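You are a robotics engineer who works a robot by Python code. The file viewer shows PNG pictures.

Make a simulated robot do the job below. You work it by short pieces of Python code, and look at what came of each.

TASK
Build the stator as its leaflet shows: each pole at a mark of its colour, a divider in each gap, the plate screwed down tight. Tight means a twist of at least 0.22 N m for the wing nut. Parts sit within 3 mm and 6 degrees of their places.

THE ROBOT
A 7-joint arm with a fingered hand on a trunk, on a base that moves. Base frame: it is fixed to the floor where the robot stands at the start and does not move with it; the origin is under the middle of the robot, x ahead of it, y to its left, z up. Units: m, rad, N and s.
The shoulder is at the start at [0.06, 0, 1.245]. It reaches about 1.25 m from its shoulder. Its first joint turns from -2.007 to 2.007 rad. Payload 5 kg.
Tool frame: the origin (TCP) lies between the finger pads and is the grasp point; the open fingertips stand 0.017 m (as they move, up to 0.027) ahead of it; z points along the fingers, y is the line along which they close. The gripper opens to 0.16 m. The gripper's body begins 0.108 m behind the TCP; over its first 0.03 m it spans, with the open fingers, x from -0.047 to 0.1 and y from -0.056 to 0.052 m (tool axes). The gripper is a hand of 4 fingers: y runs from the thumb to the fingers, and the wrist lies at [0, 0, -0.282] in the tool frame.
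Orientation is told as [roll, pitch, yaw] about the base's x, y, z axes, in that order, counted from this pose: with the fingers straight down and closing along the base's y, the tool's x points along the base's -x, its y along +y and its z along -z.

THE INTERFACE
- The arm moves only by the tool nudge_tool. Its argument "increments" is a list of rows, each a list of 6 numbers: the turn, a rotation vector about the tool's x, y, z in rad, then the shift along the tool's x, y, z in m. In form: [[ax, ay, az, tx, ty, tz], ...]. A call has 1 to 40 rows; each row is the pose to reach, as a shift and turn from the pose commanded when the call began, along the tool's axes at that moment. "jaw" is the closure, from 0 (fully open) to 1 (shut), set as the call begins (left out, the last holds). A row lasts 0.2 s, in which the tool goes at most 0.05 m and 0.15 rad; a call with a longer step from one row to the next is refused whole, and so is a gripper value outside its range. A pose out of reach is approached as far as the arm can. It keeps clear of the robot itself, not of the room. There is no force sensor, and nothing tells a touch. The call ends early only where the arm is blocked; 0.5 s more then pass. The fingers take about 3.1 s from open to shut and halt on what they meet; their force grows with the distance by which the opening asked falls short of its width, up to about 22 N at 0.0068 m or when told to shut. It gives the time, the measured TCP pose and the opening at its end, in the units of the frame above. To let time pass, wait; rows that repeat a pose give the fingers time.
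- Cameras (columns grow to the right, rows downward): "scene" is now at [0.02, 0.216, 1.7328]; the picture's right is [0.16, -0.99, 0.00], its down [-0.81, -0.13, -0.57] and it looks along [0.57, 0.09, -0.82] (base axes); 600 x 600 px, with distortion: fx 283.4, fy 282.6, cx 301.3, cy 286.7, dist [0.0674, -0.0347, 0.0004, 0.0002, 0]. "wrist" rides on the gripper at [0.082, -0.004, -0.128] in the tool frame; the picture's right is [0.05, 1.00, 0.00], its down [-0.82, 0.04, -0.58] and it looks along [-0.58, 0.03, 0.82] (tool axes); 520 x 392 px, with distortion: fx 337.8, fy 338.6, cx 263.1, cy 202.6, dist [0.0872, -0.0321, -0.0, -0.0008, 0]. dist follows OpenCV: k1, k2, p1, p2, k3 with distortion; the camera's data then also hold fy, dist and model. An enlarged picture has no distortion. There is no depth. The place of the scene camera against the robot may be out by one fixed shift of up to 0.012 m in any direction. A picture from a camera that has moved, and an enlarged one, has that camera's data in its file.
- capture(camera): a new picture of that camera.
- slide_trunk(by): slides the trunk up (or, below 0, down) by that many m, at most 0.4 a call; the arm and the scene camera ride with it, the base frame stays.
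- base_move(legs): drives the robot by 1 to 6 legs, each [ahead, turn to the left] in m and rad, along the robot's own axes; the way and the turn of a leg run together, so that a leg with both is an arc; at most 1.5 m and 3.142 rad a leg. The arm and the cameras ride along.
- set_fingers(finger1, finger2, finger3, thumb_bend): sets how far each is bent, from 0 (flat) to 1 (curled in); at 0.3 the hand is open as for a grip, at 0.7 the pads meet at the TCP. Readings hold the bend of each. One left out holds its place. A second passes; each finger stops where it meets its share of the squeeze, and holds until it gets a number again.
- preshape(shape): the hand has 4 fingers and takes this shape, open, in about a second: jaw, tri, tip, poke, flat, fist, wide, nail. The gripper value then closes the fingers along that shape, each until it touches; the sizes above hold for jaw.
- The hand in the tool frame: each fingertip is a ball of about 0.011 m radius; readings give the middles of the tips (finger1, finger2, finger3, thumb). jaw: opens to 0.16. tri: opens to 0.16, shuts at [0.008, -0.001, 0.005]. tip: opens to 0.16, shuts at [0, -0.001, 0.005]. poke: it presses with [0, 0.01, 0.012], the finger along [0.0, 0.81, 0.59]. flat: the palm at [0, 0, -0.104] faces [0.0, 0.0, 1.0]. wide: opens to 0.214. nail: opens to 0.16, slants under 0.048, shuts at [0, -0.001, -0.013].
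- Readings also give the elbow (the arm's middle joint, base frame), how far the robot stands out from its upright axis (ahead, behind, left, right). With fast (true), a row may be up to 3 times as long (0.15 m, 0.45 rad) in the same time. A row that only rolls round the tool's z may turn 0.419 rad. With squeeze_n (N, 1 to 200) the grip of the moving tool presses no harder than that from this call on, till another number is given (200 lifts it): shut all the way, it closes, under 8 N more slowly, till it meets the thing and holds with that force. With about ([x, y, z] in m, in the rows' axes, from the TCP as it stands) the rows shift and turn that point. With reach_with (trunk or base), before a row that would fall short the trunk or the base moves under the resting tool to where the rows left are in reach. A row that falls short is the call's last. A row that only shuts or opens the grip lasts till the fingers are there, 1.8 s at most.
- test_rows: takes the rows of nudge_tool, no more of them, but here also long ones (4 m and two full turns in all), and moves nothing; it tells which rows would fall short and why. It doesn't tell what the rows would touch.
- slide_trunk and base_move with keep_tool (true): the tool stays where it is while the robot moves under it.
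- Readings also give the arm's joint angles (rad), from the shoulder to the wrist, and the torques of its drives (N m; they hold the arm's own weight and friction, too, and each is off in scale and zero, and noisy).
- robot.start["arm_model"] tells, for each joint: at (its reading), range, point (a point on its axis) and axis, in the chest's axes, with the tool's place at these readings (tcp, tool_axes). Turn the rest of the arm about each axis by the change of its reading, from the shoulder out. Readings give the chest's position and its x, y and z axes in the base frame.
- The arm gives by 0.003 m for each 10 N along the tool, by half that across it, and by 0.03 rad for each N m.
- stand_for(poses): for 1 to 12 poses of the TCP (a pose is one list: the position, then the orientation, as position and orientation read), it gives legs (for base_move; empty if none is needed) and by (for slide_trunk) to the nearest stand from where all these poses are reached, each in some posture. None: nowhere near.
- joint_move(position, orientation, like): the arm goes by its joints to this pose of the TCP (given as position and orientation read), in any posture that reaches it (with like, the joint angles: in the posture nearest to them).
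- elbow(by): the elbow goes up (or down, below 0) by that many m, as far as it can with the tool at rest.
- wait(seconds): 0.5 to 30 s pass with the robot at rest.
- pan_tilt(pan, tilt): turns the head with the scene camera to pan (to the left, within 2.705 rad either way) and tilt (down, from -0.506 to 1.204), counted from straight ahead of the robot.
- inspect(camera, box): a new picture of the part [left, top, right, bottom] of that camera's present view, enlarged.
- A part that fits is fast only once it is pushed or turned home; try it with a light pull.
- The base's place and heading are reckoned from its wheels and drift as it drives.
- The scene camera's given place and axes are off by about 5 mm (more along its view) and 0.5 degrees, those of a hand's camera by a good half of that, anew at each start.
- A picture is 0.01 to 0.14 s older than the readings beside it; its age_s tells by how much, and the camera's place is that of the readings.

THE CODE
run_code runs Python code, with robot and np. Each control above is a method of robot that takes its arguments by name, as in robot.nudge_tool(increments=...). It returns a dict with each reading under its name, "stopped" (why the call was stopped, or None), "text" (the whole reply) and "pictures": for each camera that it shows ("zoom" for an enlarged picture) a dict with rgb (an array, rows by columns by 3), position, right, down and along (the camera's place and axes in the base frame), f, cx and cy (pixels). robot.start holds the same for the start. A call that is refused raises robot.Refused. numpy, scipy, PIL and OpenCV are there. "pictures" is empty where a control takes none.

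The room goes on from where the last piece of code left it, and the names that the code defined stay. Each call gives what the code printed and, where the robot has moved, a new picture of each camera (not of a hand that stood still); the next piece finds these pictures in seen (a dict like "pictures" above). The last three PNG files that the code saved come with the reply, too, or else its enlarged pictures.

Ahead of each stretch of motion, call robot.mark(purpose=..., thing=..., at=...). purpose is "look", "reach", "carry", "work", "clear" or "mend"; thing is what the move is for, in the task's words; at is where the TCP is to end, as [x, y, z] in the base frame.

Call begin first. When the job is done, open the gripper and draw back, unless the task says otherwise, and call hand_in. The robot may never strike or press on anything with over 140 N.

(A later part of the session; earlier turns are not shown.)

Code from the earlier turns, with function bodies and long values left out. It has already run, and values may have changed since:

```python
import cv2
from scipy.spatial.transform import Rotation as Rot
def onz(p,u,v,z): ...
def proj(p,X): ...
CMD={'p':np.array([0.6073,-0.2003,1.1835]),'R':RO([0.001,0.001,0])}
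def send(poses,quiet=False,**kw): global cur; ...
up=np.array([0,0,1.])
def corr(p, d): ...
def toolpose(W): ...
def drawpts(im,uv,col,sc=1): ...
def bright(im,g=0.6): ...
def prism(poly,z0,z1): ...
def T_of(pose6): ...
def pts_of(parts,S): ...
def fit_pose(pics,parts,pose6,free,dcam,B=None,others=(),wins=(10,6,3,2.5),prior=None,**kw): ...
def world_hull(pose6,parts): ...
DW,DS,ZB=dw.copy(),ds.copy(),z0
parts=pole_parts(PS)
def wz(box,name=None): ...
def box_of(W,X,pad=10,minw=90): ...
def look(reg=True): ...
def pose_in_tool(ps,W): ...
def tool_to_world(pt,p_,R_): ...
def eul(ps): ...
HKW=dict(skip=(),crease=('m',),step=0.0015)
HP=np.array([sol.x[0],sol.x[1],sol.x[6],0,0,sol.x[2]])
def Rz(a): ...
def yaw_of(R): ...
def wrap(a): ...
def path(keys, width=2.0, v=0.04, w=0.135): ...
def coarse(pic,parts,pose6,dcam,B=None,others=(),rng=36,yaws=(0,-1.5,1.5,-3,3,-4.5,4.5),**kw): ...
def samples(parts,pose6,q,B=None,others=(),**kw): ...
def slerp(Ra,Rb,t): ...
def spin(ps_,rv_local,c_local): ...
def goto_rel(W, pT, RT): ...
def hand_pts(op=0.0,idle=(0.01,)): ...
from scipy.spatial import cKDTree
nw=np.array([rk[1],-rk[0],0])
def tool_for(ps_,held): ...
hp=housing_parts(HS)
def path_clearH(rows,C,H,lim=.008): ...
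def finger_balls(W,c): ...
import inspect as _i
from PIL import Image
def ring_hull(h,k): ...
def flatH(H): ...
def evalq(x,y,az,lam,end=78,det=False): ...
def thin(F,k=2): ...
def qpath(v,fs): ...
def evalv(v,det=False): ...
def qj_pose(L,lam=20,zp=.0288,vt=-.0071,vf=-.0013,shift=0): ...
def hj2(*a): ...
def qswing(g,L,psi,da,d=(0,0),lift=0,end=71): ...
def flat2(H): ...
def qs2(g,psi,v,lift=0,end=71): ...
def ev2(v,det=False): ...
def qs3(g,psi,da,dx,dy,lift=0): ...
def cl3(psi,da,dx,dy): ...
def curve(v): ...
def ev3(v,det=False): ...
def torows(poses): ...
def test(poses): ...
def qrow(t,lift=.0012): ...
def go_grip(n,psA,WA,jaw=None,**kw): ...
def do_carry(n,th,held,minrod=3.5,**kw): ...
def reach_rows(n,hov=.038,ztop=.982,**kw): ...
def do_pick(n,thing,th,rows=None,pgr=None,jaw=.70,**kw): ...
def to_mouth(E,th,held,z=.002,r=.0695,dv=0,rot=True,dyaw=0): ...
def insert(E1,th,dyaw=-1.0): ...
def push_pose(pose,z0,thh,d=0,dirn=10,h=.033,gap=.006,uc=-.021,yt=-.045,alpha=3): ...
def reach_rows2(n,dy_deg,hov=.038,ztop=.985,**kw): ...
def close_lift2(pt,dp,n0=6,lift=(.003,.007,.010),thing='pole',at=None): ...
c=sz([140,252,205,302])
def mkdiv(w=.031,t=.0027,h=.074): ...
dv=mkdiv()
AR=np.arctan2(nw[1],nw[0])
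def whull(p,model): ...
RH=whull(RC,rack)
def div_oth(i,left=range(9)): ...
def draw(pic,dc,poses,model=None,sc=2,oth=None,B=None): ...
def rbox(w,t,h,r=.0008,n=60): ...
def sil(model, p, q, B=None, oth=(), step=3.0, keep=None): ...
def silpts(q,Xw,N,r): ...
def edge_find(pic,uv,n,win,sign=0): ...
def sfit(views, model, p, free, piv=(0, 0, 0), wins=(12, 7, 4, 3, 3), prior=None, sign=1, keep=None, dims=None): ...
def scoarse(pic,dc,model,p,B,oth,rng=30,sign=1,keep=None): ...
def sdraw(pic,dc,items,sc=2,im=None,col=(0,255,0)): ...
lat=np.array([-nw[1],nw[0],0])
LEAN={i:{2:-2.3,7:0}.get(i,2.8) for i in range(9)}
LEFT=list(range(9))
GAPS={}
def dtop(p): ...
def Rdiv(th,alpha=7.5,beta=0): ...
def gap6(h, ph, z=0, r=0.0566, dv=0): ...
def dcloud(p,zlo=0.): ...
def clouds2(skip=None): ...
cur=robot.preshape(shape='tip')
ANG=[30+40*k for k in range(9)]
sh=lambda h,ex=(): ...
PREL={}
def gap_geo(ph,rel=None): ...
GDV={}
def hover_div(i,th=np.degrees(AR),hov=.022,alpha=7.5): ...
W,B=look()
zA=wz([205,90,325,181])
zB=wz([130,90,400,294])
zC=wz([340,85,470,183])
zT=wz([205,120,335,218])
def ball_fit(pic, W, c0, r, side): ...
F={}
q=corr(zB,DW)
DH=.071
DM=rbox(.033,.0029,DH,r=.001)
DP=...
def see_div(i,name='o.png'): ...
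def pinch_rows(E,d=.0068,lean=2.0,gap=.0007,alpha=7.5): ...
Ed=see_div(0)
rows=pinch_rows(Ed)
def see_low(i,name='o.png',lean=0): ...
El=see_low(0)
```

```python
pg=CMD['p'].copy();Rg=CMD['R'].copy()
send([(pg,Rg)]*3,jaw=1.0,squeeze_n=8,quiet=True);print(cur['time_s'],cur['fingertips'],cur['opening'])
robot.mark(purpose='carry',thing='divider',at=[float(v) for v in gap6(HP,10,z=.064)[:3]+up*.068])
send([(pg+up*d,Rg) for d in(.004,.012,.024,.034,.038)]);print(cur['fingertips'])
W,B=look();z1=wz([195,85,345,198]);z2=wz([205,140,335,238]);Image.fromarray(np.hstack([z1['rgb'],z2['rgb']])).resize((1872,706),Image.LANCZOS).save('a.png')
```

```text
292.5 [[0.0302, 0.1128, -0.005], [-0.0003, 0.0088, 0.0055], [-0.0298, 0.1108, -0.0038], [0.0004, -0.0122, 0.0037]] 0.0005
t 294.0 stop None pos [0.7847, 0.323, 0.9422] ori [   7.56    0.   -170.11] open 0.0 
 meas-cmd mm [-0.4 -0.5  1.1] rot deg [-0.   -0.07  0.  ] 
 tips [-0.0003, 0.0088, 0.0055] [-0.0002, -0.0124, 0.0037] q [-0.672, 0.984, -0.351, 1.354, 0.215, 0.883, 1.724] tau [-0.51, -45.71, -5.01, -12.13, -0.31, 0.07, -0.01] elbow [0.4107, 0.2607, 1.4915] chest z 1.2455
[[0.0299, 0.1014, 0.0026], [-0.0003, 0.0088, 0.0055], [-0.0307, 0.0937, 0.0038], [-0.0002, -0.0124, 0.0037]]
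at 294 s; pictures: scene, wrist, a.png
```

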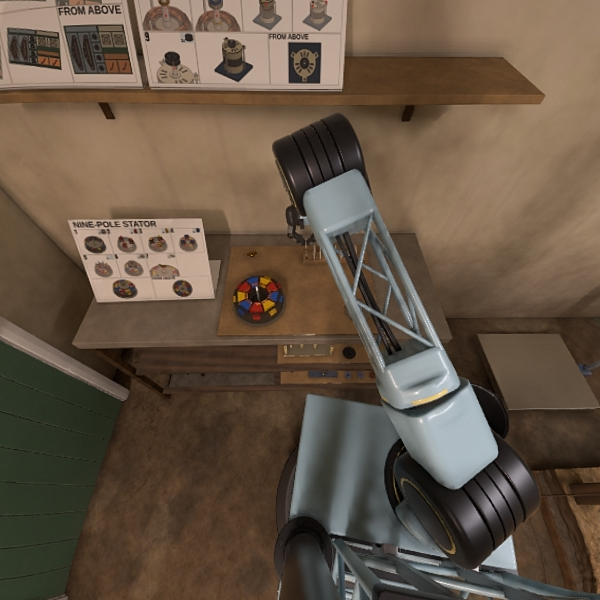

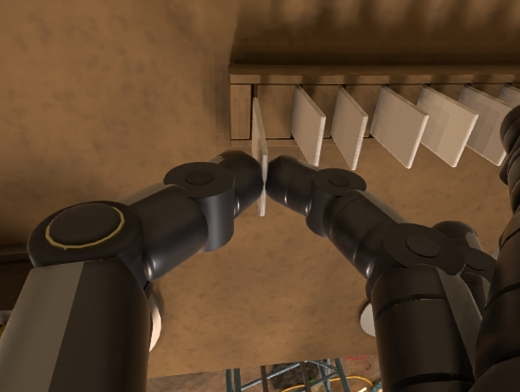

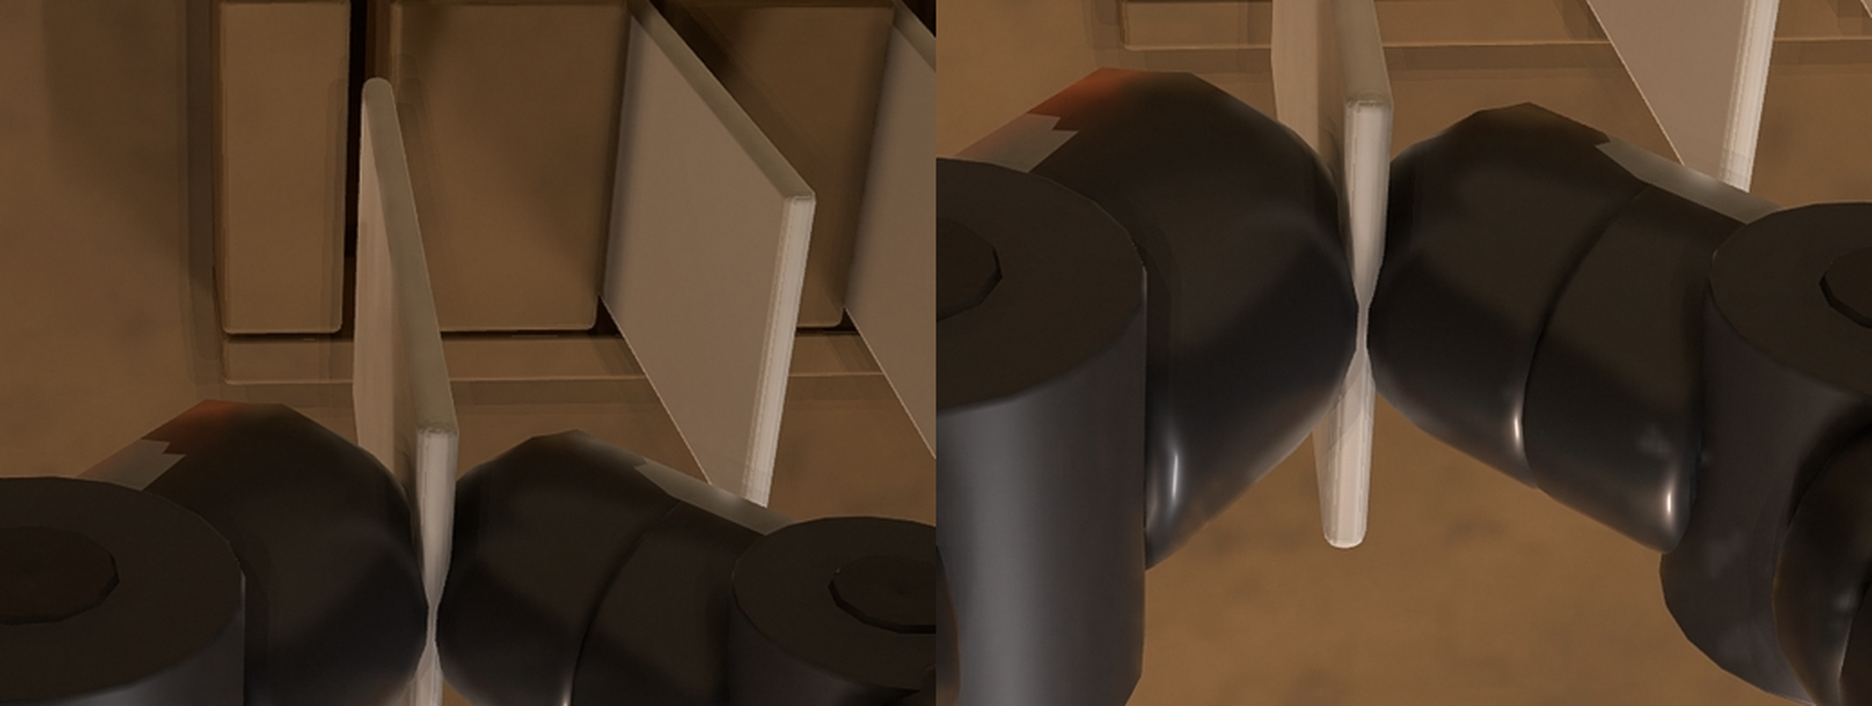

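```python
def pinch_balls(W):
    p_,R_=toolpose(W);t=np.array(cur['fingertips']);out=[]
    for c,r,d in((t[1]*[0,1,1],.0113,np.array([0,.02,-.023])),(t[3]*[0,1,1],.0133,np.array([0,-.0145,-.023]))):
        out+=[[*(p_+R_@(c+d*s_)),r+.002*s_] for s_ in np.linspace(0,1,6)]
    return np.vstack([out,[b for b in finger_balls(W,cur) if (R_.T@(b[:3]-p_))[2]<-.02]])
Bp=pinch_balls(W);g=tool_to_world(pose_in_tool(El['p'],El['W']),*toolpose(W));g=spin(g,np.radians([-1,0,0]),(0,0,DH));g[:3]+=lat*.002
vs=[(z1,DW,Bp,()),(z2,DW,Bp,())]
p,info=sfit(vs,DM,g,(0,1,3,5),piv=(0,0,DH),wins=(14,9,5,3));print(eul(p),info)
def topfix(h):
    C,r=rbox(.033,.0029,h,r=.001);return C,r
for h_ in(.066,.068,.069,.070,.071,.072,.074):
    m=rbox(.033,.0029,h_,r=.001);g2=p.copy();g2[:3]+=T_of(p)[0]@[0,0,DH-h_]
    p2,info=sfit(vs,m,g2,(0,1,2,3,4,5),piv=(0,0,h_),wins=(8,5,3,3));R,t=T_of(pose_in_tool(p2,W))
    print(h_,'top in tool',np.round((t+R@[0,0,h_])*1000,1),eul(p2),info['n'],info['med'],info['inl'],info['sd'])
R,t=T_of(pose_in_tool(El['p'],El['W']));print('before',np.round((t+R@[0,0,DH])*1000,1))
Image.fromarray(np.hstack([sdraw(z,DW,[(DM,p,Bp,())]) for z in(z1,z2)])).resize((1872,706),Image.LANCZOS).save('a.png')
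```

```text
[-2.95 -0.01  9.8 ] {'n': 281, 'med': 0.14, 'inl': 0.96, 'x': array([-0.06,  0.75, -2.59, -2.98]), 'sd': array([0.06, 0.01, 0.35, 0.78])}
0.066 top in tool [ 1.5 -1.1 -3.3] [-2.76 -1.11 10.08] 275 0.18 0.96 [0.34 0.06 0.44 0.54 3.73 1.01]
0.068 top in tool [ 1.2 -1.1 -2.8] [-2.85 -0.6   9.98] 285 0.17 0.96 [0.32 0.05 0.42 0.52 3.36 0.95]
0.069 top in tool [ 1.1 -1.1 -2.6] [-2.89 -0.34  9.94] 268 0.14 0.97 [0.32 0.05 0.41 0.51 3.3  1.  ]
0.07 top in tool [ 1.  -1.1 -2.4] [-2.94 -0.1   9.89] 272 0.15 0.97 [0.33 0.05 0.41 0.51 3.25 0.97]
0.071 top in tool [ 0.8 -1.1 -2.1] [-2.98  0.11  9.82] 280 0.15 0.97 [0.32 0.05 0.41 0.51 3.17 0.94]
0.072 top in tool [ 0.6 -1.1 -1.8] [-3.02  0.34  9.77] 281 0.15 0.99 [0.32 0.05 0.41 0.5  3.11 0.91]
0.074 top in tool [ 0.4 -1.1 -1.3] [-3.09  0.78  9.67] 271 0.15 0.99 [0.33 0.06 0.43 0.51 3.07 0.93]
before [ 0.5  1.7 -1.2]
at 294 s; pictures: a.png
```

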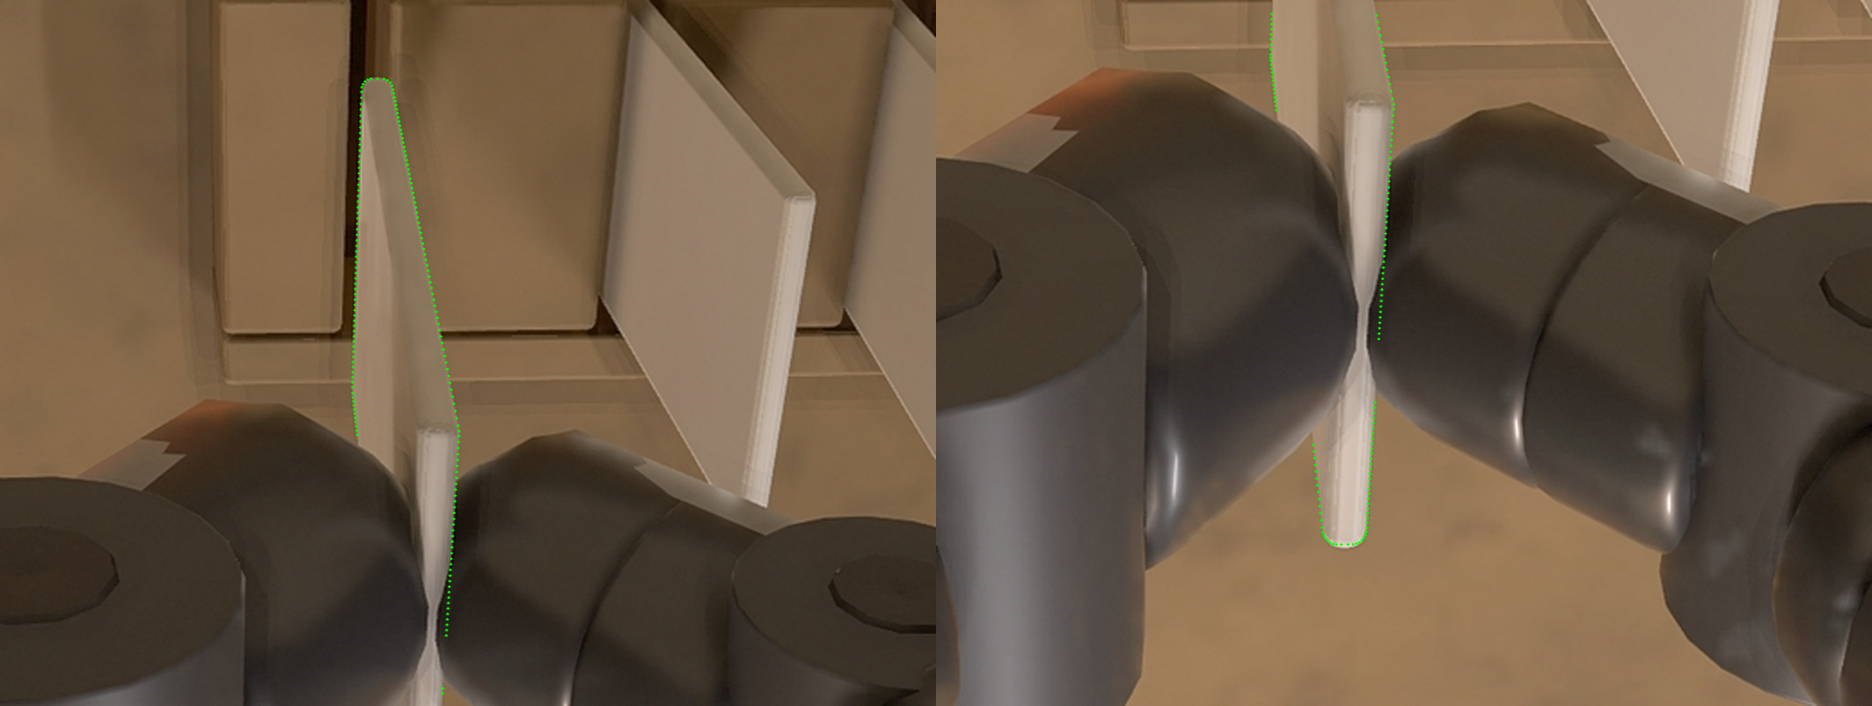

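```python
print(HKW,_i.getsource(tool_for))
_samples_v2=samples
def samples(parts,pose6,q,B=None,others=(),**kw):
    return [s_ for s_ in _samples_v2(parts,pose6,q,B,others,**kw) if not(s_[0].startswith('cap') and {s_[1],s_[2]}=={4,7})]
def mk_asm():
    A=dict(hp)
    for a in ANG: R,t=T_of(PREL[a]);A['cap%d'%a]=parts['cap']@R.T+t
    return A
ASM=mk_asm();AKW=dict(HKW,crease=('m','cap'))
def comp(h,p): Rh,th=T_of(h);R,t=T_of(p);return np.r_[Rh@t+th,Rot.from_matrix(Rh@R).as_rotvec()]
def pole_hulls(h,ex=()): return sum([world_hull(comp(h,PREL[a]),parts) for a in ANG if a not in ex],[])
def fat(p,m=.0008): return whull(p,{'d':prism([(.0165+m,.0015+m),(-.0165-m,.0015+m),(-.0165-m,-.0015-m),(.0165+m,-.0015-m)],-m,DH+m)})
def seated_hulls(h,ex=None): return sum([fat(gap6(h,a,dv=GDV[a][0]/1000),.003) for a in GAPS if a!=ex],[])
RODM={'r':prism([(.006*np.cos(a),.006*np.sin(a)) for a in np.radians(np.arange(0,360,60))],-.048,.06)}
def fit_held(W,held,zs,Bp,oth=(),first=False):
    g=tool_to_world(held,*toolpose(W));vs=[(z,DW,Bp,oth) for z in zs]
    p,info=sfit(vs,DM,g,(0,1,3,5),piv=(0,0,DH),wins=(12,7,4) if first else (6,4),prior=[.002,.003,.05,.05])
    p,info=sfit(vs,DM,p,(0,1,2,3,4,5),piv=(0,0,DH),wins=(8,5,3,3),prior=[.003,.003,.0004,.05,.02,.05]);return p,info
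def gap_frame(h,ph,rel=None):
    g=gap_geo(ph,rel);m=g[:,:,1].mean(0);Rh,t=T_of(h);G=Rh@Rz(np.radians(ph-30));yw=(m[0]-m[2])/31
    r_in=g[:,4,0].max() if (g[1,4,1]-g[0,4,1])<3.4 else g[:,4,0].mean()-.3
    return dict(R=G@Rz(yw),t=t+G@np.array([0,(m[0]-yw*71.6)/1000,0]),w=g[1,:,1]-g[0,:,1],r=(r_in+74.8)/2000,rin=r_in)
def in_gap(p,Gf):
    R,t=T_of(p);P=np.array([[.0165,0,0],[-.0165,0,0],[0,0,DH]])@R.T+t;P=(P-Gf['t'])@Gf['R']*1000;P[:,2]-=11.8
    if P[0,0]<P[1,0]: P=P[[1,0,2]]
    return P
def see_gap(ph,held,hg,name='o.png',first=False,poles=True):
    W,B=look();Bp=pinch_balls(W);z1=wz([190,70,350,191]);z2=wz([205,140,335,238]);z0=wz([100,0,430,249])
    g=tool_to_world(held,*toolpose(W));p,inf=fit_held(W,held,(z1,z2),Bp,(),first) if first is not None else (g,None)
    O=lambda h:fat(p,.002)+seated_hulls(h,ph)+whull(h,RODM)
    g0=coarse(z0,ASM,hg,DW,B,O(hg)+pole_hulls(hg),rng=16,yaws=(0,-1,1),**AKW)
    h,i1=fit_pose([z0,z1],ASM,g0,[0,1,2,5],DW,B,O(g0)+pole_hulls(g0),wins=(7,4,2.5,2),**AKW)
    rel=dict(PREL);im=cv2.resize(bright(z1['rgb'],.7),None,fx=2,fy=2,interpolation=cv2.INTER_CUBIC);q=corr(z1,DW);msg=''
    drawpts(im,proj(q,pts_of(ASM,samples(ASM,h,q,B,O(h)+pole_hulls(h),**AKW))@T_of(h)[0].T+h[:3]),(0,255,255),2)
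    if poles:
      for a in((ph-50)%360+30,(ph-10)%360+30):
        cp={'cap':parts['cap']};ps_,i2=fit_pose([z0,z1],cp,comp(h,PREL[a]),[0,1,5],DW,B,O(h),wins=(4,2.5,2),prior=[.0005,.0005,.01])
        Rh,th_=T_of(h);Rp,tp=T_of(ps_);rel[a]=np.r_[Rh.T@(tp-th_),Rot.from_matrix(Rh.T@Rp).as_rotvec()];msg+=' %d:%s'%(a,np.round((rel[a]-PREL[a])[[0,1,5]]*[1000,1000,57.3],1))
    Gf=gap_frame(h,ph,rel);P=in_gap(p,Gf);P0=in_gap(g,Gf)
    print('housing',np.round(h[:3],4),round(eul(h)[2],2),i1['n'],i1['med'],msg,'gap',np.round(Gf['w'],1),'r in %.1f'%Gf['rin'])
    print(' divider',(inf['n'],inf['med'],inf['inl']) if inf else '','outer',np.round(P[0],1),'inner',np.round(P[1],1),'top',np.round(P[2],1),'| as held: outer',np.round(P0[0],1),'inner',np.round(P0[1],1))
    im=sdraw(z1,DW,[(DM,p,Bp,())],im=im);Image.fromarray(im).save(name)
    return dict(W=W,B=B,p=p,h=h,G=Gf,P=P,P0=P0,held=pose_in_tool(p,W),rel=rel,z=(z0,z1,z2))
def want6(Gf,z,flip,r=None):
    R=Gf['R']@Rz(np.pi*flip);return np.r_[Gf['t']+Gf['R']@np.array([Gf['r'] if r is None else r,0,.0118+z]),Rot.from_matrix(R).as_rotvec()]
def flip_of(ph): return int(abs(wrap(np.radians(ph)-AR))>np.pi/2)
def dclear(rows,held,C,lim=.012):
    T={n:cKDTree(c) for n,c in C.items()};out={};rr=[]
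    for k in range(len(rows)-1): rr+=[(k,rows[k][0]*(1-f)+rows[k+1][0]*f,slerp(rows[k][1],rows[k+1][1],f)) for f in(0,.25,.5,.75)]
    for k,p,R in rr+[(len(rows)-1,*rows[-1])]:
        Q=dcloud(tool_to_world(held,p,R),-.001)
        for n in C:
            d=T[n].query(Q)[0].min()-.0015-(.004 if n=='rod' else 0)
            if d<lim and (n not in out or d*1000<out[n][0]): out[n]=(round(d*1000,1),k)
    return out
def dcarry_rows(ph,held,zt=.024,via=(),hz=.005,pre=(),v=.042,f0=.35):
    pg,Rg=tool_for(want6(gap_frame(HP,ph),hz,flip_of(ph)),held);p0_=CMD['p'].copy();R0_=CMD['R'].copy();Z=pg[2]-hz+zt;dy=wrap(yaw_of(Rg)-yaw_of(R0_))
    keys=list(pre);p1=keys[-1][0] if keys else p0_;tg=np.array(via[0][:2]) if len(via) else pg[:2]
    keys.append((np.r_[p1[:2]+(tg-p1[:2])*f0,min(Z,pg[2]-hz+.03)],slerp(R0_,Rg,f0*.8),v))
    for a in via: keys.append((np.r_[a[0],a[1],Z],slerp(R0_,Rg,a[2]),v))
    keys+=[(np.r_[pg[:2],Z],Rg,v),(pg,Rg,.018)]
    return path(keys,width=2.0,w=.14),pg
p,info=fit_held(W,pose_in_tool(p,W),(z1,z2),Bp);HD=pose_in_tool(p,W);print(eul(p),info['n'],info['med']);LEFT.remove(0)
rows,pg=dcarry_rows(10,HD);C=clouds2();HH=hand_pts(0.0,(.01,.26));print(len(rows),dclear(rows,HD,C),path_clearH(rows,C,HH,.02),test(rows))
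```

```text
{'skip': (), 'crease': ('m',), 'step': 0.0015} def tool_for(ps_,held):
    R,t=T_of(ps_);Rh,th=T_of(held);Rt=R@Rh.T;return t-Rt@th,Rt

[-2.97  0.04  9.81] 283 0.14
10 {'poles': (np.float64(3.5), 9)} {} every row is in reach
at 294 s; pictures: scene, wrist
```

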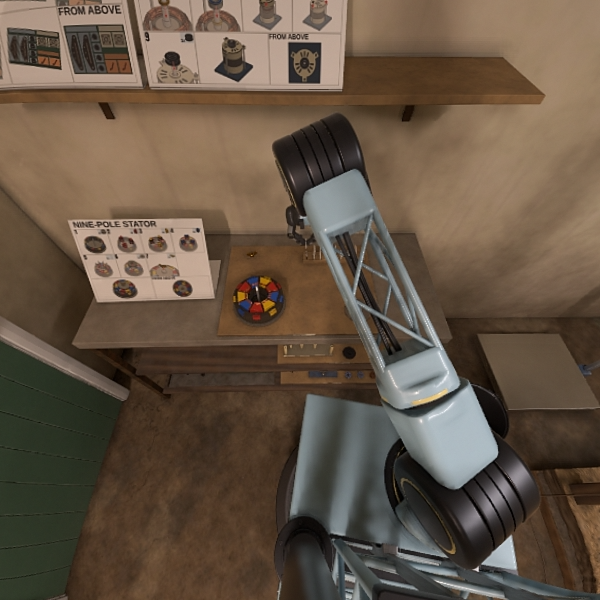

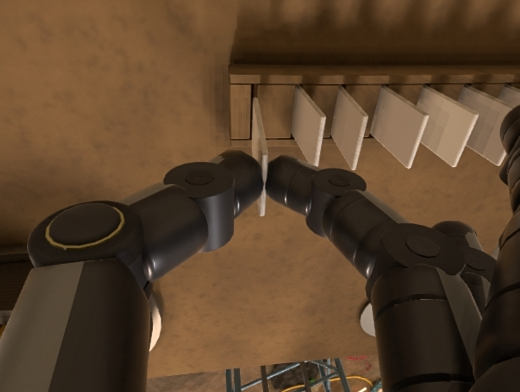

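```python
send(rows);print(cur['fingertips']);Eg=see_gap(10,HD,HP,first=True)
```

```text
t 296.4 stop None pos [0.5969, 0.465, 0.9776] ori [   4.58   -0.23 -170.28] open 0.0 
 meas-cmd mm [-0.1 -0.4  0. ] rot deg [-0.08  0.28  0.13] 
 tips [-0.0003, 0.0088, 0.0055] [-0.0002, -0.0124, 0.0037] q [-0.974, 0.808, -0.339, 1.627, 0.246, 0.799, 1.955] tau [0.1, -41.8, -3.24, -11.86, -0.24, 0.08, 0.14] elbow [0.2907, 0.315, 1.5617] chest z 1.2455
[[0.0302, 0.1005, 0.0033], [-0.0003, 0.0088, 0.0055], [-0.0307, 0.0937, 0.0038], [-0.0002, -0.0124, 0.0037]]
housing [0.5415 0.4589 0.8905] 29.71 305 0.12  350:[ 0.1 -0.2  0.2] 30:[ 0. -0.  0.] gap [6.2 7.1 6.2 5.5 3.3] r in 39.6
 divider (268, 0.12, 0.98) outer [72.2 -2.   4.5] inner [39.2 -2.3  4.7] top [56.  -2.1 75.6] | as held: outer [72.  -2.1  4.2] inner [39.  -2.5  4.4]
at 296 s; pictures: scene, wrist, o.png
```

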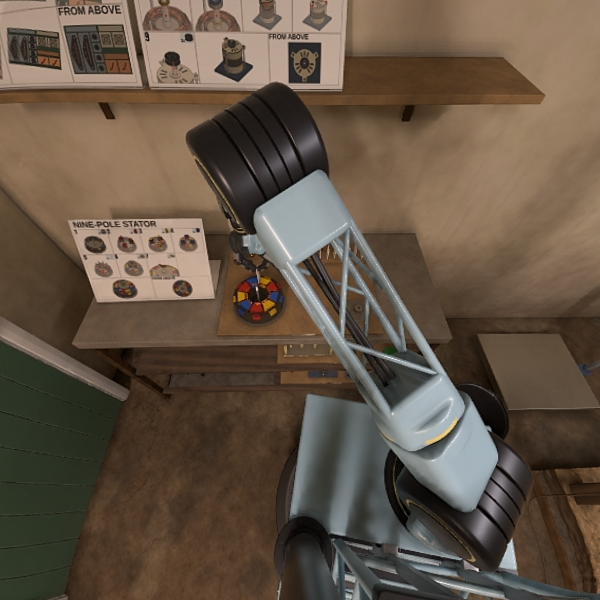

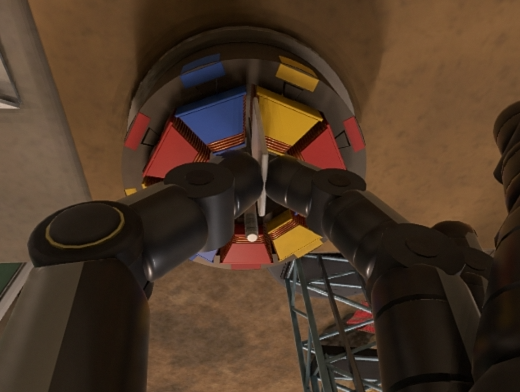

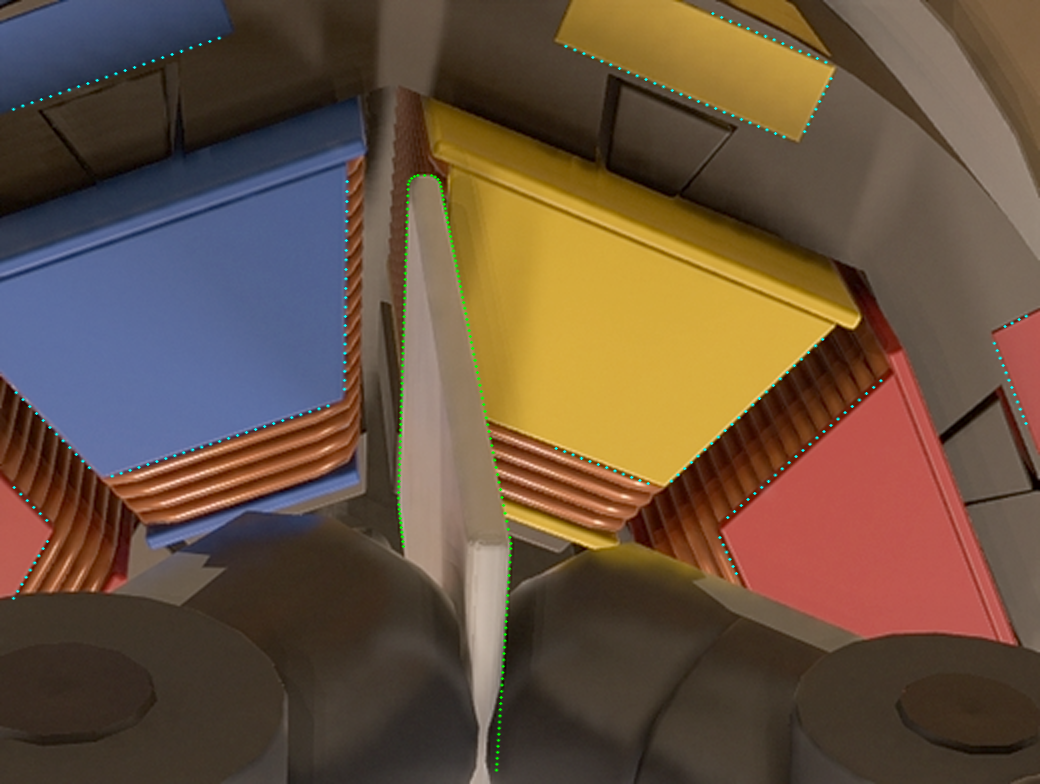

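```python
def dmove(E,z,flip,rot=True,r=None):
    a6=want6(E['G'],z/1000,flip,r);pT,RT=tool_for(a6,E['held']);pg,Rg=goto_rel(E['W'],pT,RT)
    if not rot or np.linalg.norm(Rot.from_matrix(Rg@CMD['R'].T).as_rotvec())<np.radians(.7): pg=CMD['p']+a6[:3]-E['p'][:3];Rg=CMD['R'].copy()
    print('move mm',np.round((pg-CMD['p'])*1000,1),np.round(np.degrees(Rot.from_matrix(Rg@CMD['R'].T).as_rotvec()),1));return pg,Rg
pg,Rg=dmove(Eg,-8,0);p0_=CMD['p'].copy();d=pg-p0_
send([(p0_+d*[1,1,.08],Rg),(p0_+d*[1,1,.3],Rg),(p0_+d*[1,1,.7],Rg),(pg,Rg)]);print(cur['fingertips'])
Eg2=see_gap(10,Eg['held'],Eg['h'],first=None)
```

```text
move mm [  1.2   2.4 -12.6] [0. 0. 0.]
t 297.6 stop None pos [0.598, 0.4674, 0.9649] ori [   4.58   -0.23 -170.28] open 0.0 
 meas-cmd mm [-0.2 -0.4 -0. ] rot deg [-0.08  0.28  0.13] 
 tips [-0.0003, 0.0088, 0.0055] [-0.0006, -0.0122, 0.003] q [-0.97, 0.827, -0.333, 1.618, 0.251, 0.787, 1.953] tau [0.05, -41.86, -3.77, -11.38, -0.17, 0.14, 0.16] elbow [0.2955, 0.3149, 1.5531] chest z 1.2455
[[0.0301, 0.0941, 0.0034], [-0.0003, 0.0088, 0.0055], [-0.0307, 0.0937, 0.0038], [-0.0006, -0.0122, 0.003]]
housing [0.5417 0.4595 0.8903] 29.6 243 0.16  350:[ 0.1 -0.3  0.2] 30:[ 0.1 -0.1  0.1] gap [6.1 7.1 6.2 5.5 3.2] r in 39.6
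 divider  outer [73.7  0.4 -7.4] inner [40.7  0.1 -7.2] top [57.5  0.2 63.7] | as held: outer [73.7  0.4 -7.4] inner [40.7  0.1 -7.2]
at 298 s; pictures: scene, wrist, o.png
```

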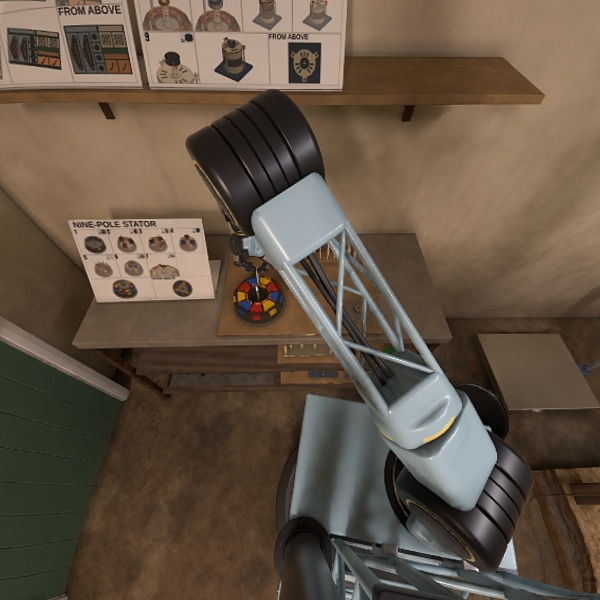

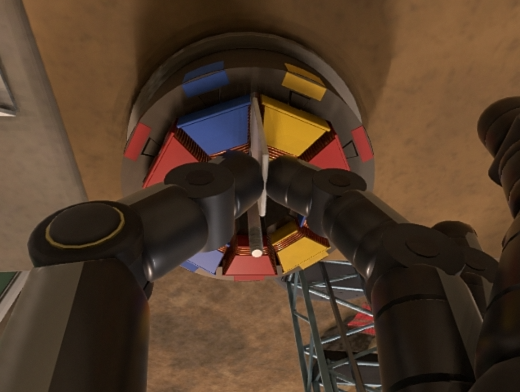

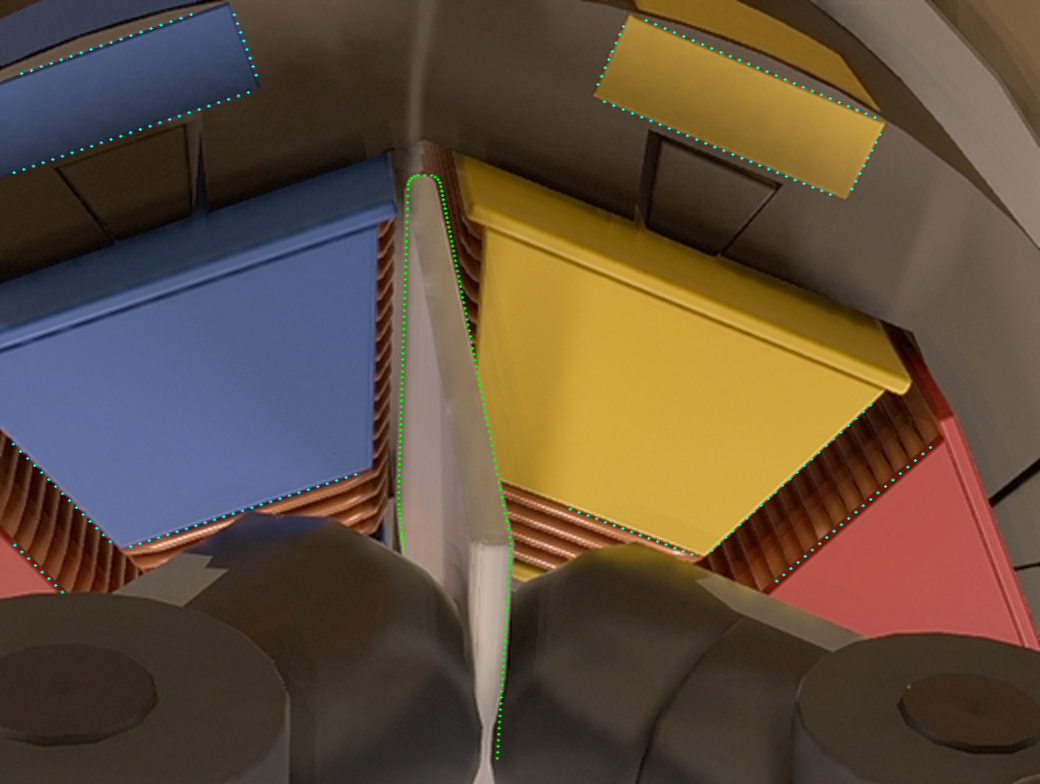

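```python
q=corr(Eg2['z'][1],DW);c=onz(q,[425/2,140/2],Eg2['h'][2]);print('corner',np.round((np.ravel(c)-Eg2['G']['t'])@Eg2['G']['R']*1000,1))
pg,Rg=dmove(Eg2,-46.5,0,rot=False);p0_=CMD['p'].copy();d=pg-p0_
send([(p0_+d*[1,1,f_],Rg) for f_ in(.1,.25,.55,.85,1)]);print(cur['fingertips'])
Eg3=see_gap(10,Eg2['held'],Eg2['h'],first=None,poles=False)
```

```text
Traceback (most recent call last):
  File "code223", line 1, in <module>
    q=corr(Eg2['z'][1],DW);c=onz(q,[425/2,140/2],Eg2['h'][2]);print('corner',np.round((np.ravel(c)-Eg2['G']['t'])@Eg2['G']['R']*1000,1))
                             ~~~^^^^^^^^^^^^^^^^^^^^^^^^^^^^^
TypeError: onz() missing 1 required positional argument: 'z'
at 298 s; pictures: none, as the robot has not moved
```

```python
q=corr(Eg2['z'][1],DW);c=onz(q,425/2,140/2,Eg2['h'][2]);cc=(np.ravel(c)-Eg2['G']['t'])@Eg2['G']['R']*1000;print('corner',np.round(cc,1))
if cc[0]>74.4:
    pg,Rg=dmove(Eg2,-46.5,0,rot=False);p0_=CMD['p'].copy();d=pg-p0_
    send([(p0_+d*[1,1,f_],Rg) for f_ in(.1,.25,.55,.85,1)]);print(cur['fingertips'])
    Eg3=see_gap(10,Eg2['held'],Eg2['h'],first=None,poles=False)
```

```text
corner [75. -0.  0.]
move mm [  0.   -0.2 -39.2] [0. 0. 0.]
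t 299.0 stop None pos [0.5958, 0.4674, 0.9258] ori [   4.58   -0.34 -170.28] open 0.0 
 meas-cmd mm [-2.4 -0.2  0.1] rot deg [-0.1   0.39  0.13] 
 tips [-0.0003, 0.0088, 0.0055] [-0.0006, -0.0122, 0.003] q [-0.962, 0.88, -0.318, 1.62, 0.267, 0.735, 1.944] tau [-1.1, -43.76, -3.21, -10.33, -0.16, 0.14, -0.03] elbow [0.307, 0.3257, 1.5308] chest z 1.2455
[[0.0301, 0.0941, 0.0034], [-0.0003, 0.0088, 0.0055], [-0.0307, 0.0937, 0.0038], [-0.0006, -0.0122, 0.003]]
housing [0.5422 0.4595 0.892 ] 29.7 230 0.16  gap [6.  7.  6.  5.3 3.1] r in 39.5
 divider  outer [ 72.2   0.1 -47.6] inner [ 39.2  -0.2 -47.4] top [56.2  0.  23.5] | as held: outer [ 72.2   0.1 -47.6] inner [ 39.2  -0.2 -47.4]
at 299 s; pictures: scene, wrist, o.png
```

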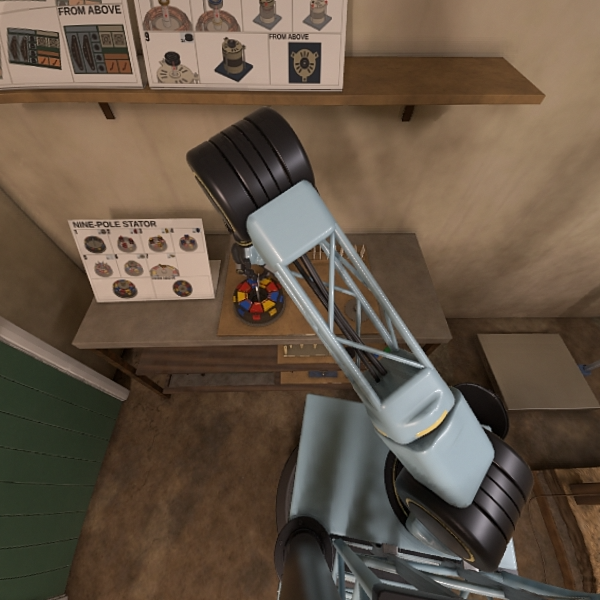

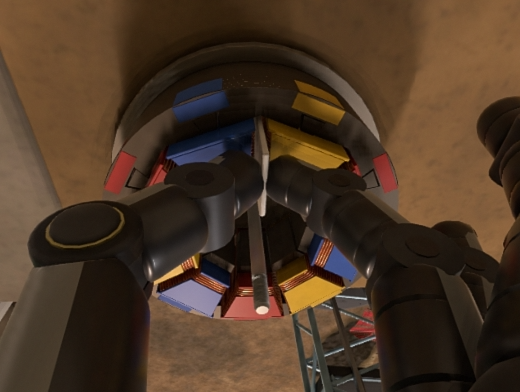

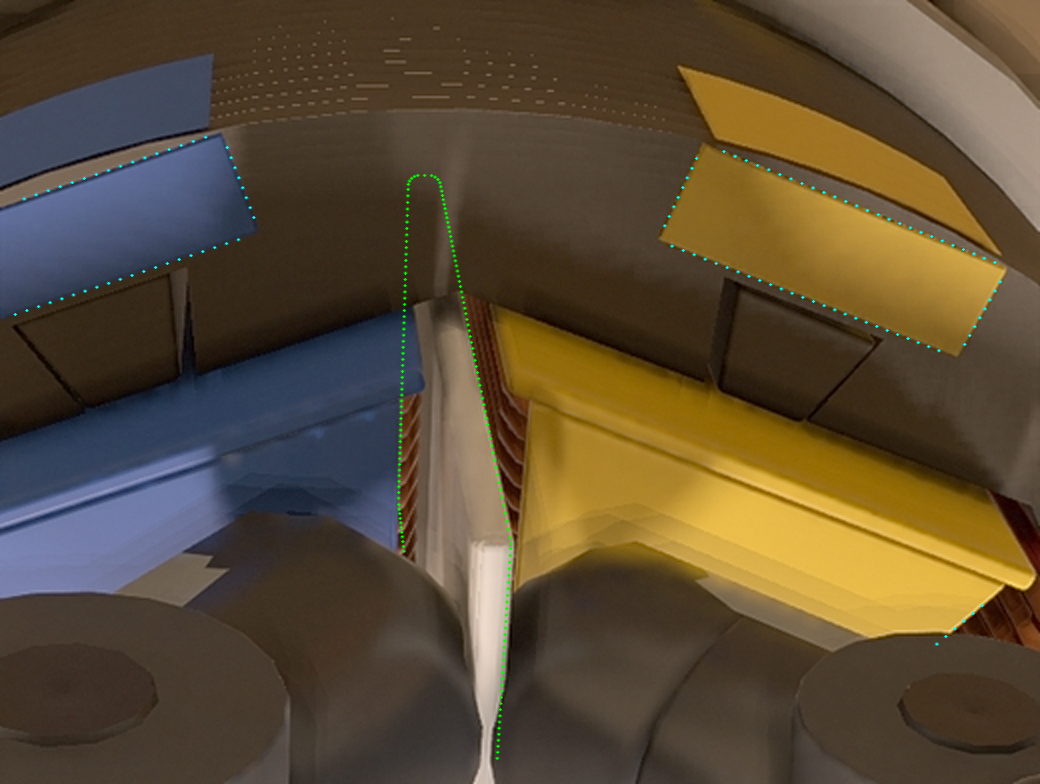

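```python
def check_div(ph,h,flip,name='o.png',rel=None):
    W,B=look(False);Bp=pinch_balls(W);z1=wz([190,80,350,201]);Gf=gap_frame(h,ph,rel);oth=pole_hulls(h)+ring_hull(h,round((ph-50)/40))
    keep=lambda X:X[:,2]>DH-.011;best=None
    for z in(-.0598,-.054,-.048):
        g=want6(Gf,z,flip);g1=scoarse(z1,DW,DM,g,Bp,oth,rng=14,keep=keep)
        p,info=sfit([(z1,DW,Bp,oth)],DM,g1,(0,1,2,3,5),piv=(0,0,DH),wins=(8,5,3,3),keep=keep,prior=[.004,.004,.004,.03,.05])
        if best is None or info['n']*info['inl']>best[1]['n']*best[1]['inl']+4: best=(p,info)
    p,info=best;P=in_gap(p,Gf);print('seated divider',ph,'top (r,v,z over poles)',np.round(P[2],1),'rot',np.round(np.degrees(Rot.from_matrix(T_of(want6(Gf,0,flip))[0].T@T_of(p)[0]).as_rotvec()),1),info['n'],info['med'],info['inl'],info['sd'])
    q=corr(z1,DW);im=cv2.resize(bright(z1['rgb'],.7),None,fx=2,fy=2,interpolation=cv2.INTER_CUBIC);drawpts(im,sil(DM,p,q,Bp,oth,keep=keep)[2],(0,255,0),2);Image.fromarray(im).save(name);return P[2]
robot.mark(purpose='clear',thing='divider',at=[float(v) for v in CMD['p']])
send([(CMD['p'].copy(),CMD['R'].copy())],jaw=.955);print(cur['fingertips']);GAPS[10]=check_div(10,Eg3['h'],0)
```

```text
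t 300.6 stop None pos [0.5959, 0.4674, 0.9263] ori [   4.58   -0.23 -170.28] open 0.0071 
 meas-cmd mm [-2.3 -0.2  0.6] rot deg [-0.08  0.28  0.13] 
 tips [0.0005, 0.0146, 0.0066] [0.0003, -0.0156, 0.0047] q [-0.962, 0.878, -0.318, 1.621, 0.267, 0.735, 1.946] tau [0.17, -41.32, -4.43, -11.31, -0.29, 0.22, 0.04] elbow [0.307, 0.3257, 1.5308] chest z 1.2455
[[0.0297, 0.1221, -0.0134], [0.0005, 0.0146, 0.0066], [-0.0304, 0.1206, -0.0125], [0.0003, -0.0156, 0.0047]]
seated divider 10 top (r,v,z over poles) [57.2  0.2 10.1] rot [-0.2 -0.   0.3] 73 0.06 1.0 [ 1.15  0.19  1.69 13.24  2.23]
at 301 s; pictures: scene, wrist, o.png
```

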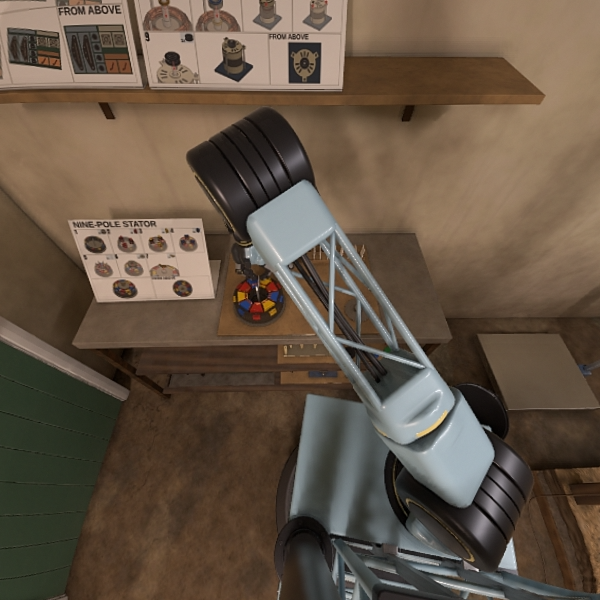

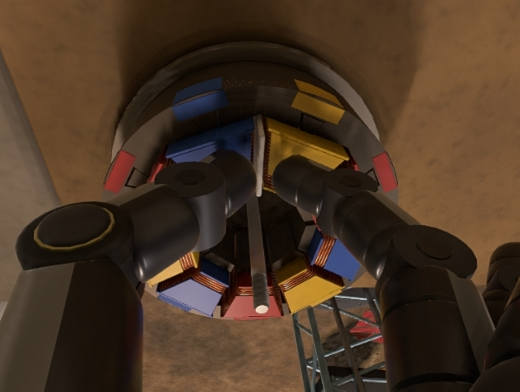

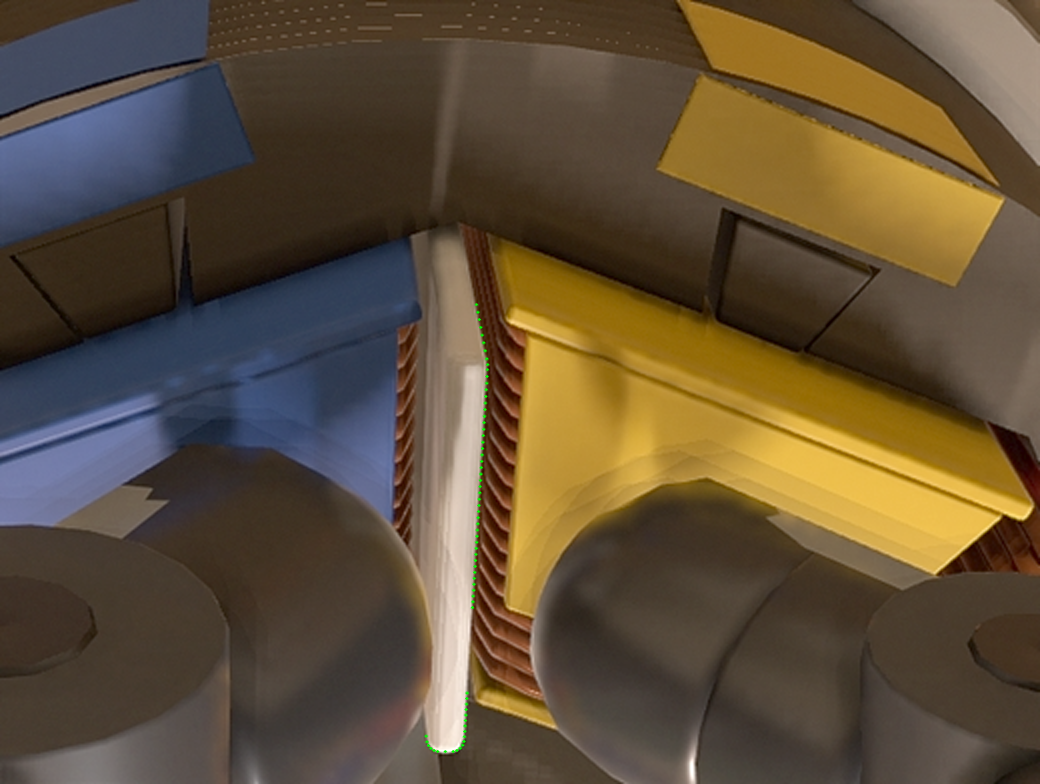

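```python
DH=.070;DM=rbox(.033,.0029,DH,r=.001);HD=HD.copy();HD[:3]+=T_of(HD)[0]@[0,0,.0007]
def set_DP(i,lean): return spin(np.r_[np.array([.7868,.3183])-lat[:2]*(.028*i-.0028),ZB,0,0,AR-.003],np.radians([lean,0,0]),(0,0,.012))
DP=[set_DP(i,LEAN[i]) for i in range(9)]
def HPth(th): h=HP.copy();a=np.radians(th+55);h[:2]=np.array([.5410,.4569])+.002*np.array([np.cos(a),np.sin(a)]);h[2]=.8908;h[5]=np.radians(29.8);return h
def th_of(ph): return np.degrees(wrap(np.radians(ph-180*flip_of(ph))))
def back_rows(i,ztop=.972):
    ph_,Rh_=hover_div(i,hov=.018);p0_=CMD['p'].copy();R0_=CMD['R'].copy();d=ph_-p0_
    keys=[(np.r_[p0_[:2]+d[:2]*.01,p0_[2]+.016],R0_,.02),(np.r_[p0_[:2]+d[:2]*.07,ztop],R0_,.04),(np.r_[p0_[:2]+d[:2]*.45,ztop],slerp(R0_,Rh_,.55),.045),(np.r_[p0_[:2]+d[:2]*.95,ph_[2]+.014],Rh_,.045),(ph_,Rh_,.018)]
    return path(keys,width=2,w=.14)
def div_hover(i,**kw):
    rows=back_rows(i,**kw);c=path_clearH(rows,clouds2(),hand_pts(.008,(.01,)),.010);r=test(rows);print(len(rows),c,r)
    if not r.startswith('every') or any(v[0]<(2 if v[1]<1 else 6) for v in c.values()): return None
    robot.mark(purpose='reach',thing='divider',at=[float(v) for v in dtop(DP[i])]);send(rows,quiet=True);E=see_div(i)
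    if i+1 in LEFT:
        z=wz([250,85,390,191]);oth=RH+whull(E['p'],dv);g=DP[i+1].copy();g[:3]+=E['p'][:3]-DP[i][:3];g=scoarse(z,DW,DM,g,E['B'],oth,rng=24);q=corr(z,DW);d=dtop(g)-q['position'];g[:3]+=d*(dtop(E['p'])[2]-dtop(g)[2])/d[2]
        p,info=sfit([(z,DW,E['B'],oth)],DM,g,(0,1,3),piv=(0,0,DH),wins=(8,5,3));E['nb']=-(dtop(p)-dtop(E['p']))@lat;print(' neighbour at',round(E['nb']*1000,1),'lean',eul(p)[0],info['n'],info['med'])
    else: E['nb']=1
    return E
def pinch_rows(E,d=.0070,lean=1.2,gap=.0007,alpha=7.5):
    p=E['p'];T=dtop(p);R=Rdiv(np.degrees(AR)-.2,alpha);l0=eul(p)[0];f=E['f']*[0,1,0]+[0,0,.0063]
    a=T-lat*min(.00145+gap+.011,E['nb']/2)+up*.001-R@f
    b=T+lat*(np.radians(l0+lean)*.058-np.radians(lean)*d)-up*d-R@np.array([0,-.0008,.0052])
    pa,Rg=goto_rel(E['W'],a,R);pb,_=goto_rel(E['W'],b,R);p0_=CMD['p'].copy();s=pa-p0_
    if np.linalg.norm(Rot.from_matrix(Rg@CMD['R'].T).as_rotvec())<np.radians(.6): Rg=CMD['R'].copy()
    print('to edge',np.round(s*1000,1),'slant',np.round((pb-pa)@lat*1000,1),np.round((pb-pa)[2]*1000,1))
    return [(p0_+s*[.85,.85,.3],Rg),(p0_+s*[1,1,.7],Rg),(pa,Rg),(pa*.4+pb*.6,Rg),(pb,Rg)]
Ed=div_hover(1);rows=pinch_rows(Ed)
```

```text
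10 {'thumb/poles': (8.5, 0)} every row is in reach
D1 top [0.7925 0.2904 0.9034] vs model [ 0.6 -0.4  0.1] [ 2.54  0.   10.01] 298 0.08 0.99 | finger [ 0.  14.   6.9] [  0.2 -10.3  16.9] thumb [  0.  -16.3   8.9] [ 0.4 19.5 11. ] 0.37 0.51
 neighbour at 22.8 lean -2.27 80 0.07
to edge [ -0.1  -1.2 -16.5] slant 0.3 -7.2
at 303 s; pictures: scene, wrist, o.png
```

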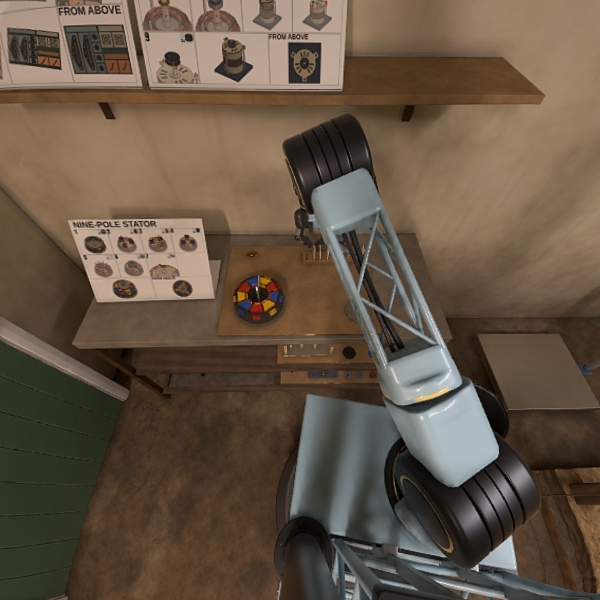

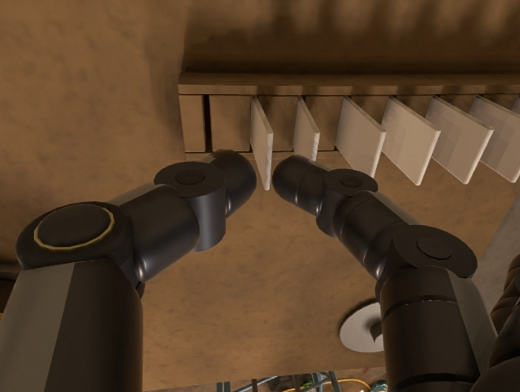

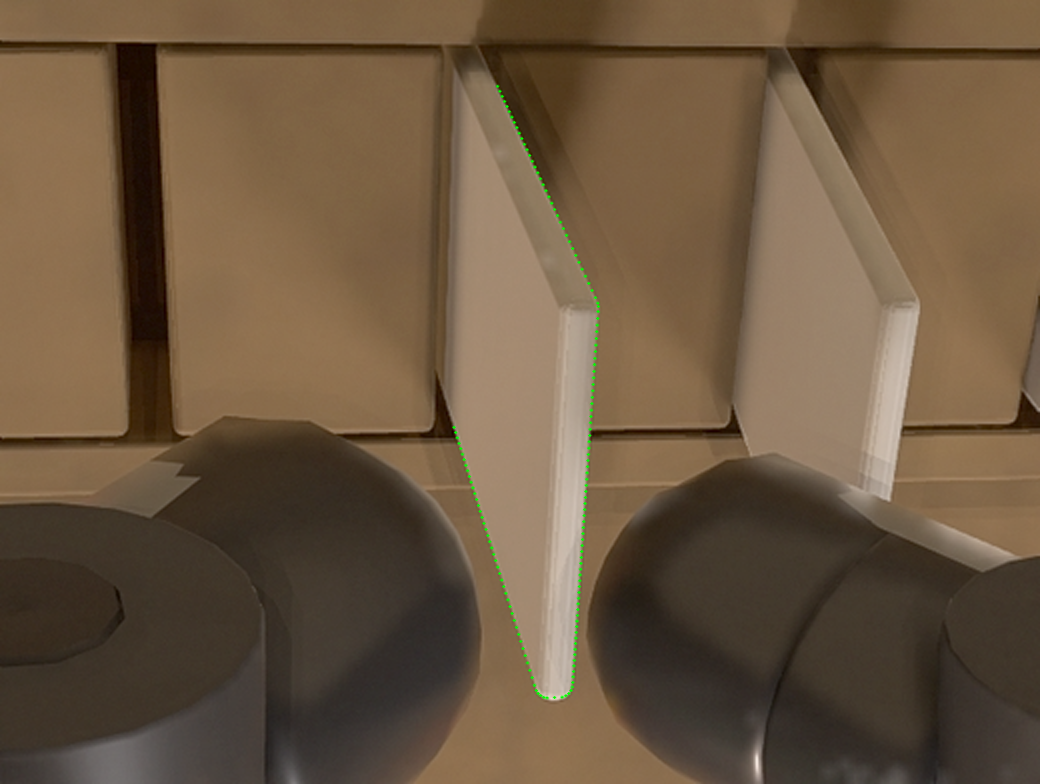

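```python
rows=pinch_rows(Ed,lean=3.3);send(rows);print(cur['fingertips']);El=see_low(1,lean=-2)
```

```text
to edge [ -0.1  -1.2 -16.5] slant 2.2 -7.2
t 304.3 stop None pos [0.7901, 0.2921, 0.9037] ori [   7.28   -0.06 -170.17] open 0.0071 
 meas-cmd mm [-0.8 -1.4  0.9] rot deg [ 0.21  0.1  -0.41] 
 tips [0.0005, 0.0146, 0.0066] [0.0003, -0.0156, 0.0047] q [-0.632, 1.021, -0.34, 1.375, 0.23, 0.819, 1.679] tau [-0.73, -45.82, -4.59, -11.95, -0.38, 0.02, 0.16] elbow [0.4279, 0.2514, 1.4724] chest z 1.2455
[[0.0301, 0.1248, -0.0143], [0.0005, 0.0146, 0.0066], [-0.029, 0.1241, -0.0146], [0.0003, -0.0156, 0.0047]]
top [0.791  0.2922 0.9027] [ 0.5   0.   10.13] 212 0.39 0.93 finger [ -0.8 -14.2  -5.8] thumb [-0.8 16.  -7.7]
at 304 s; pictures: scene, wrist, o.png
```

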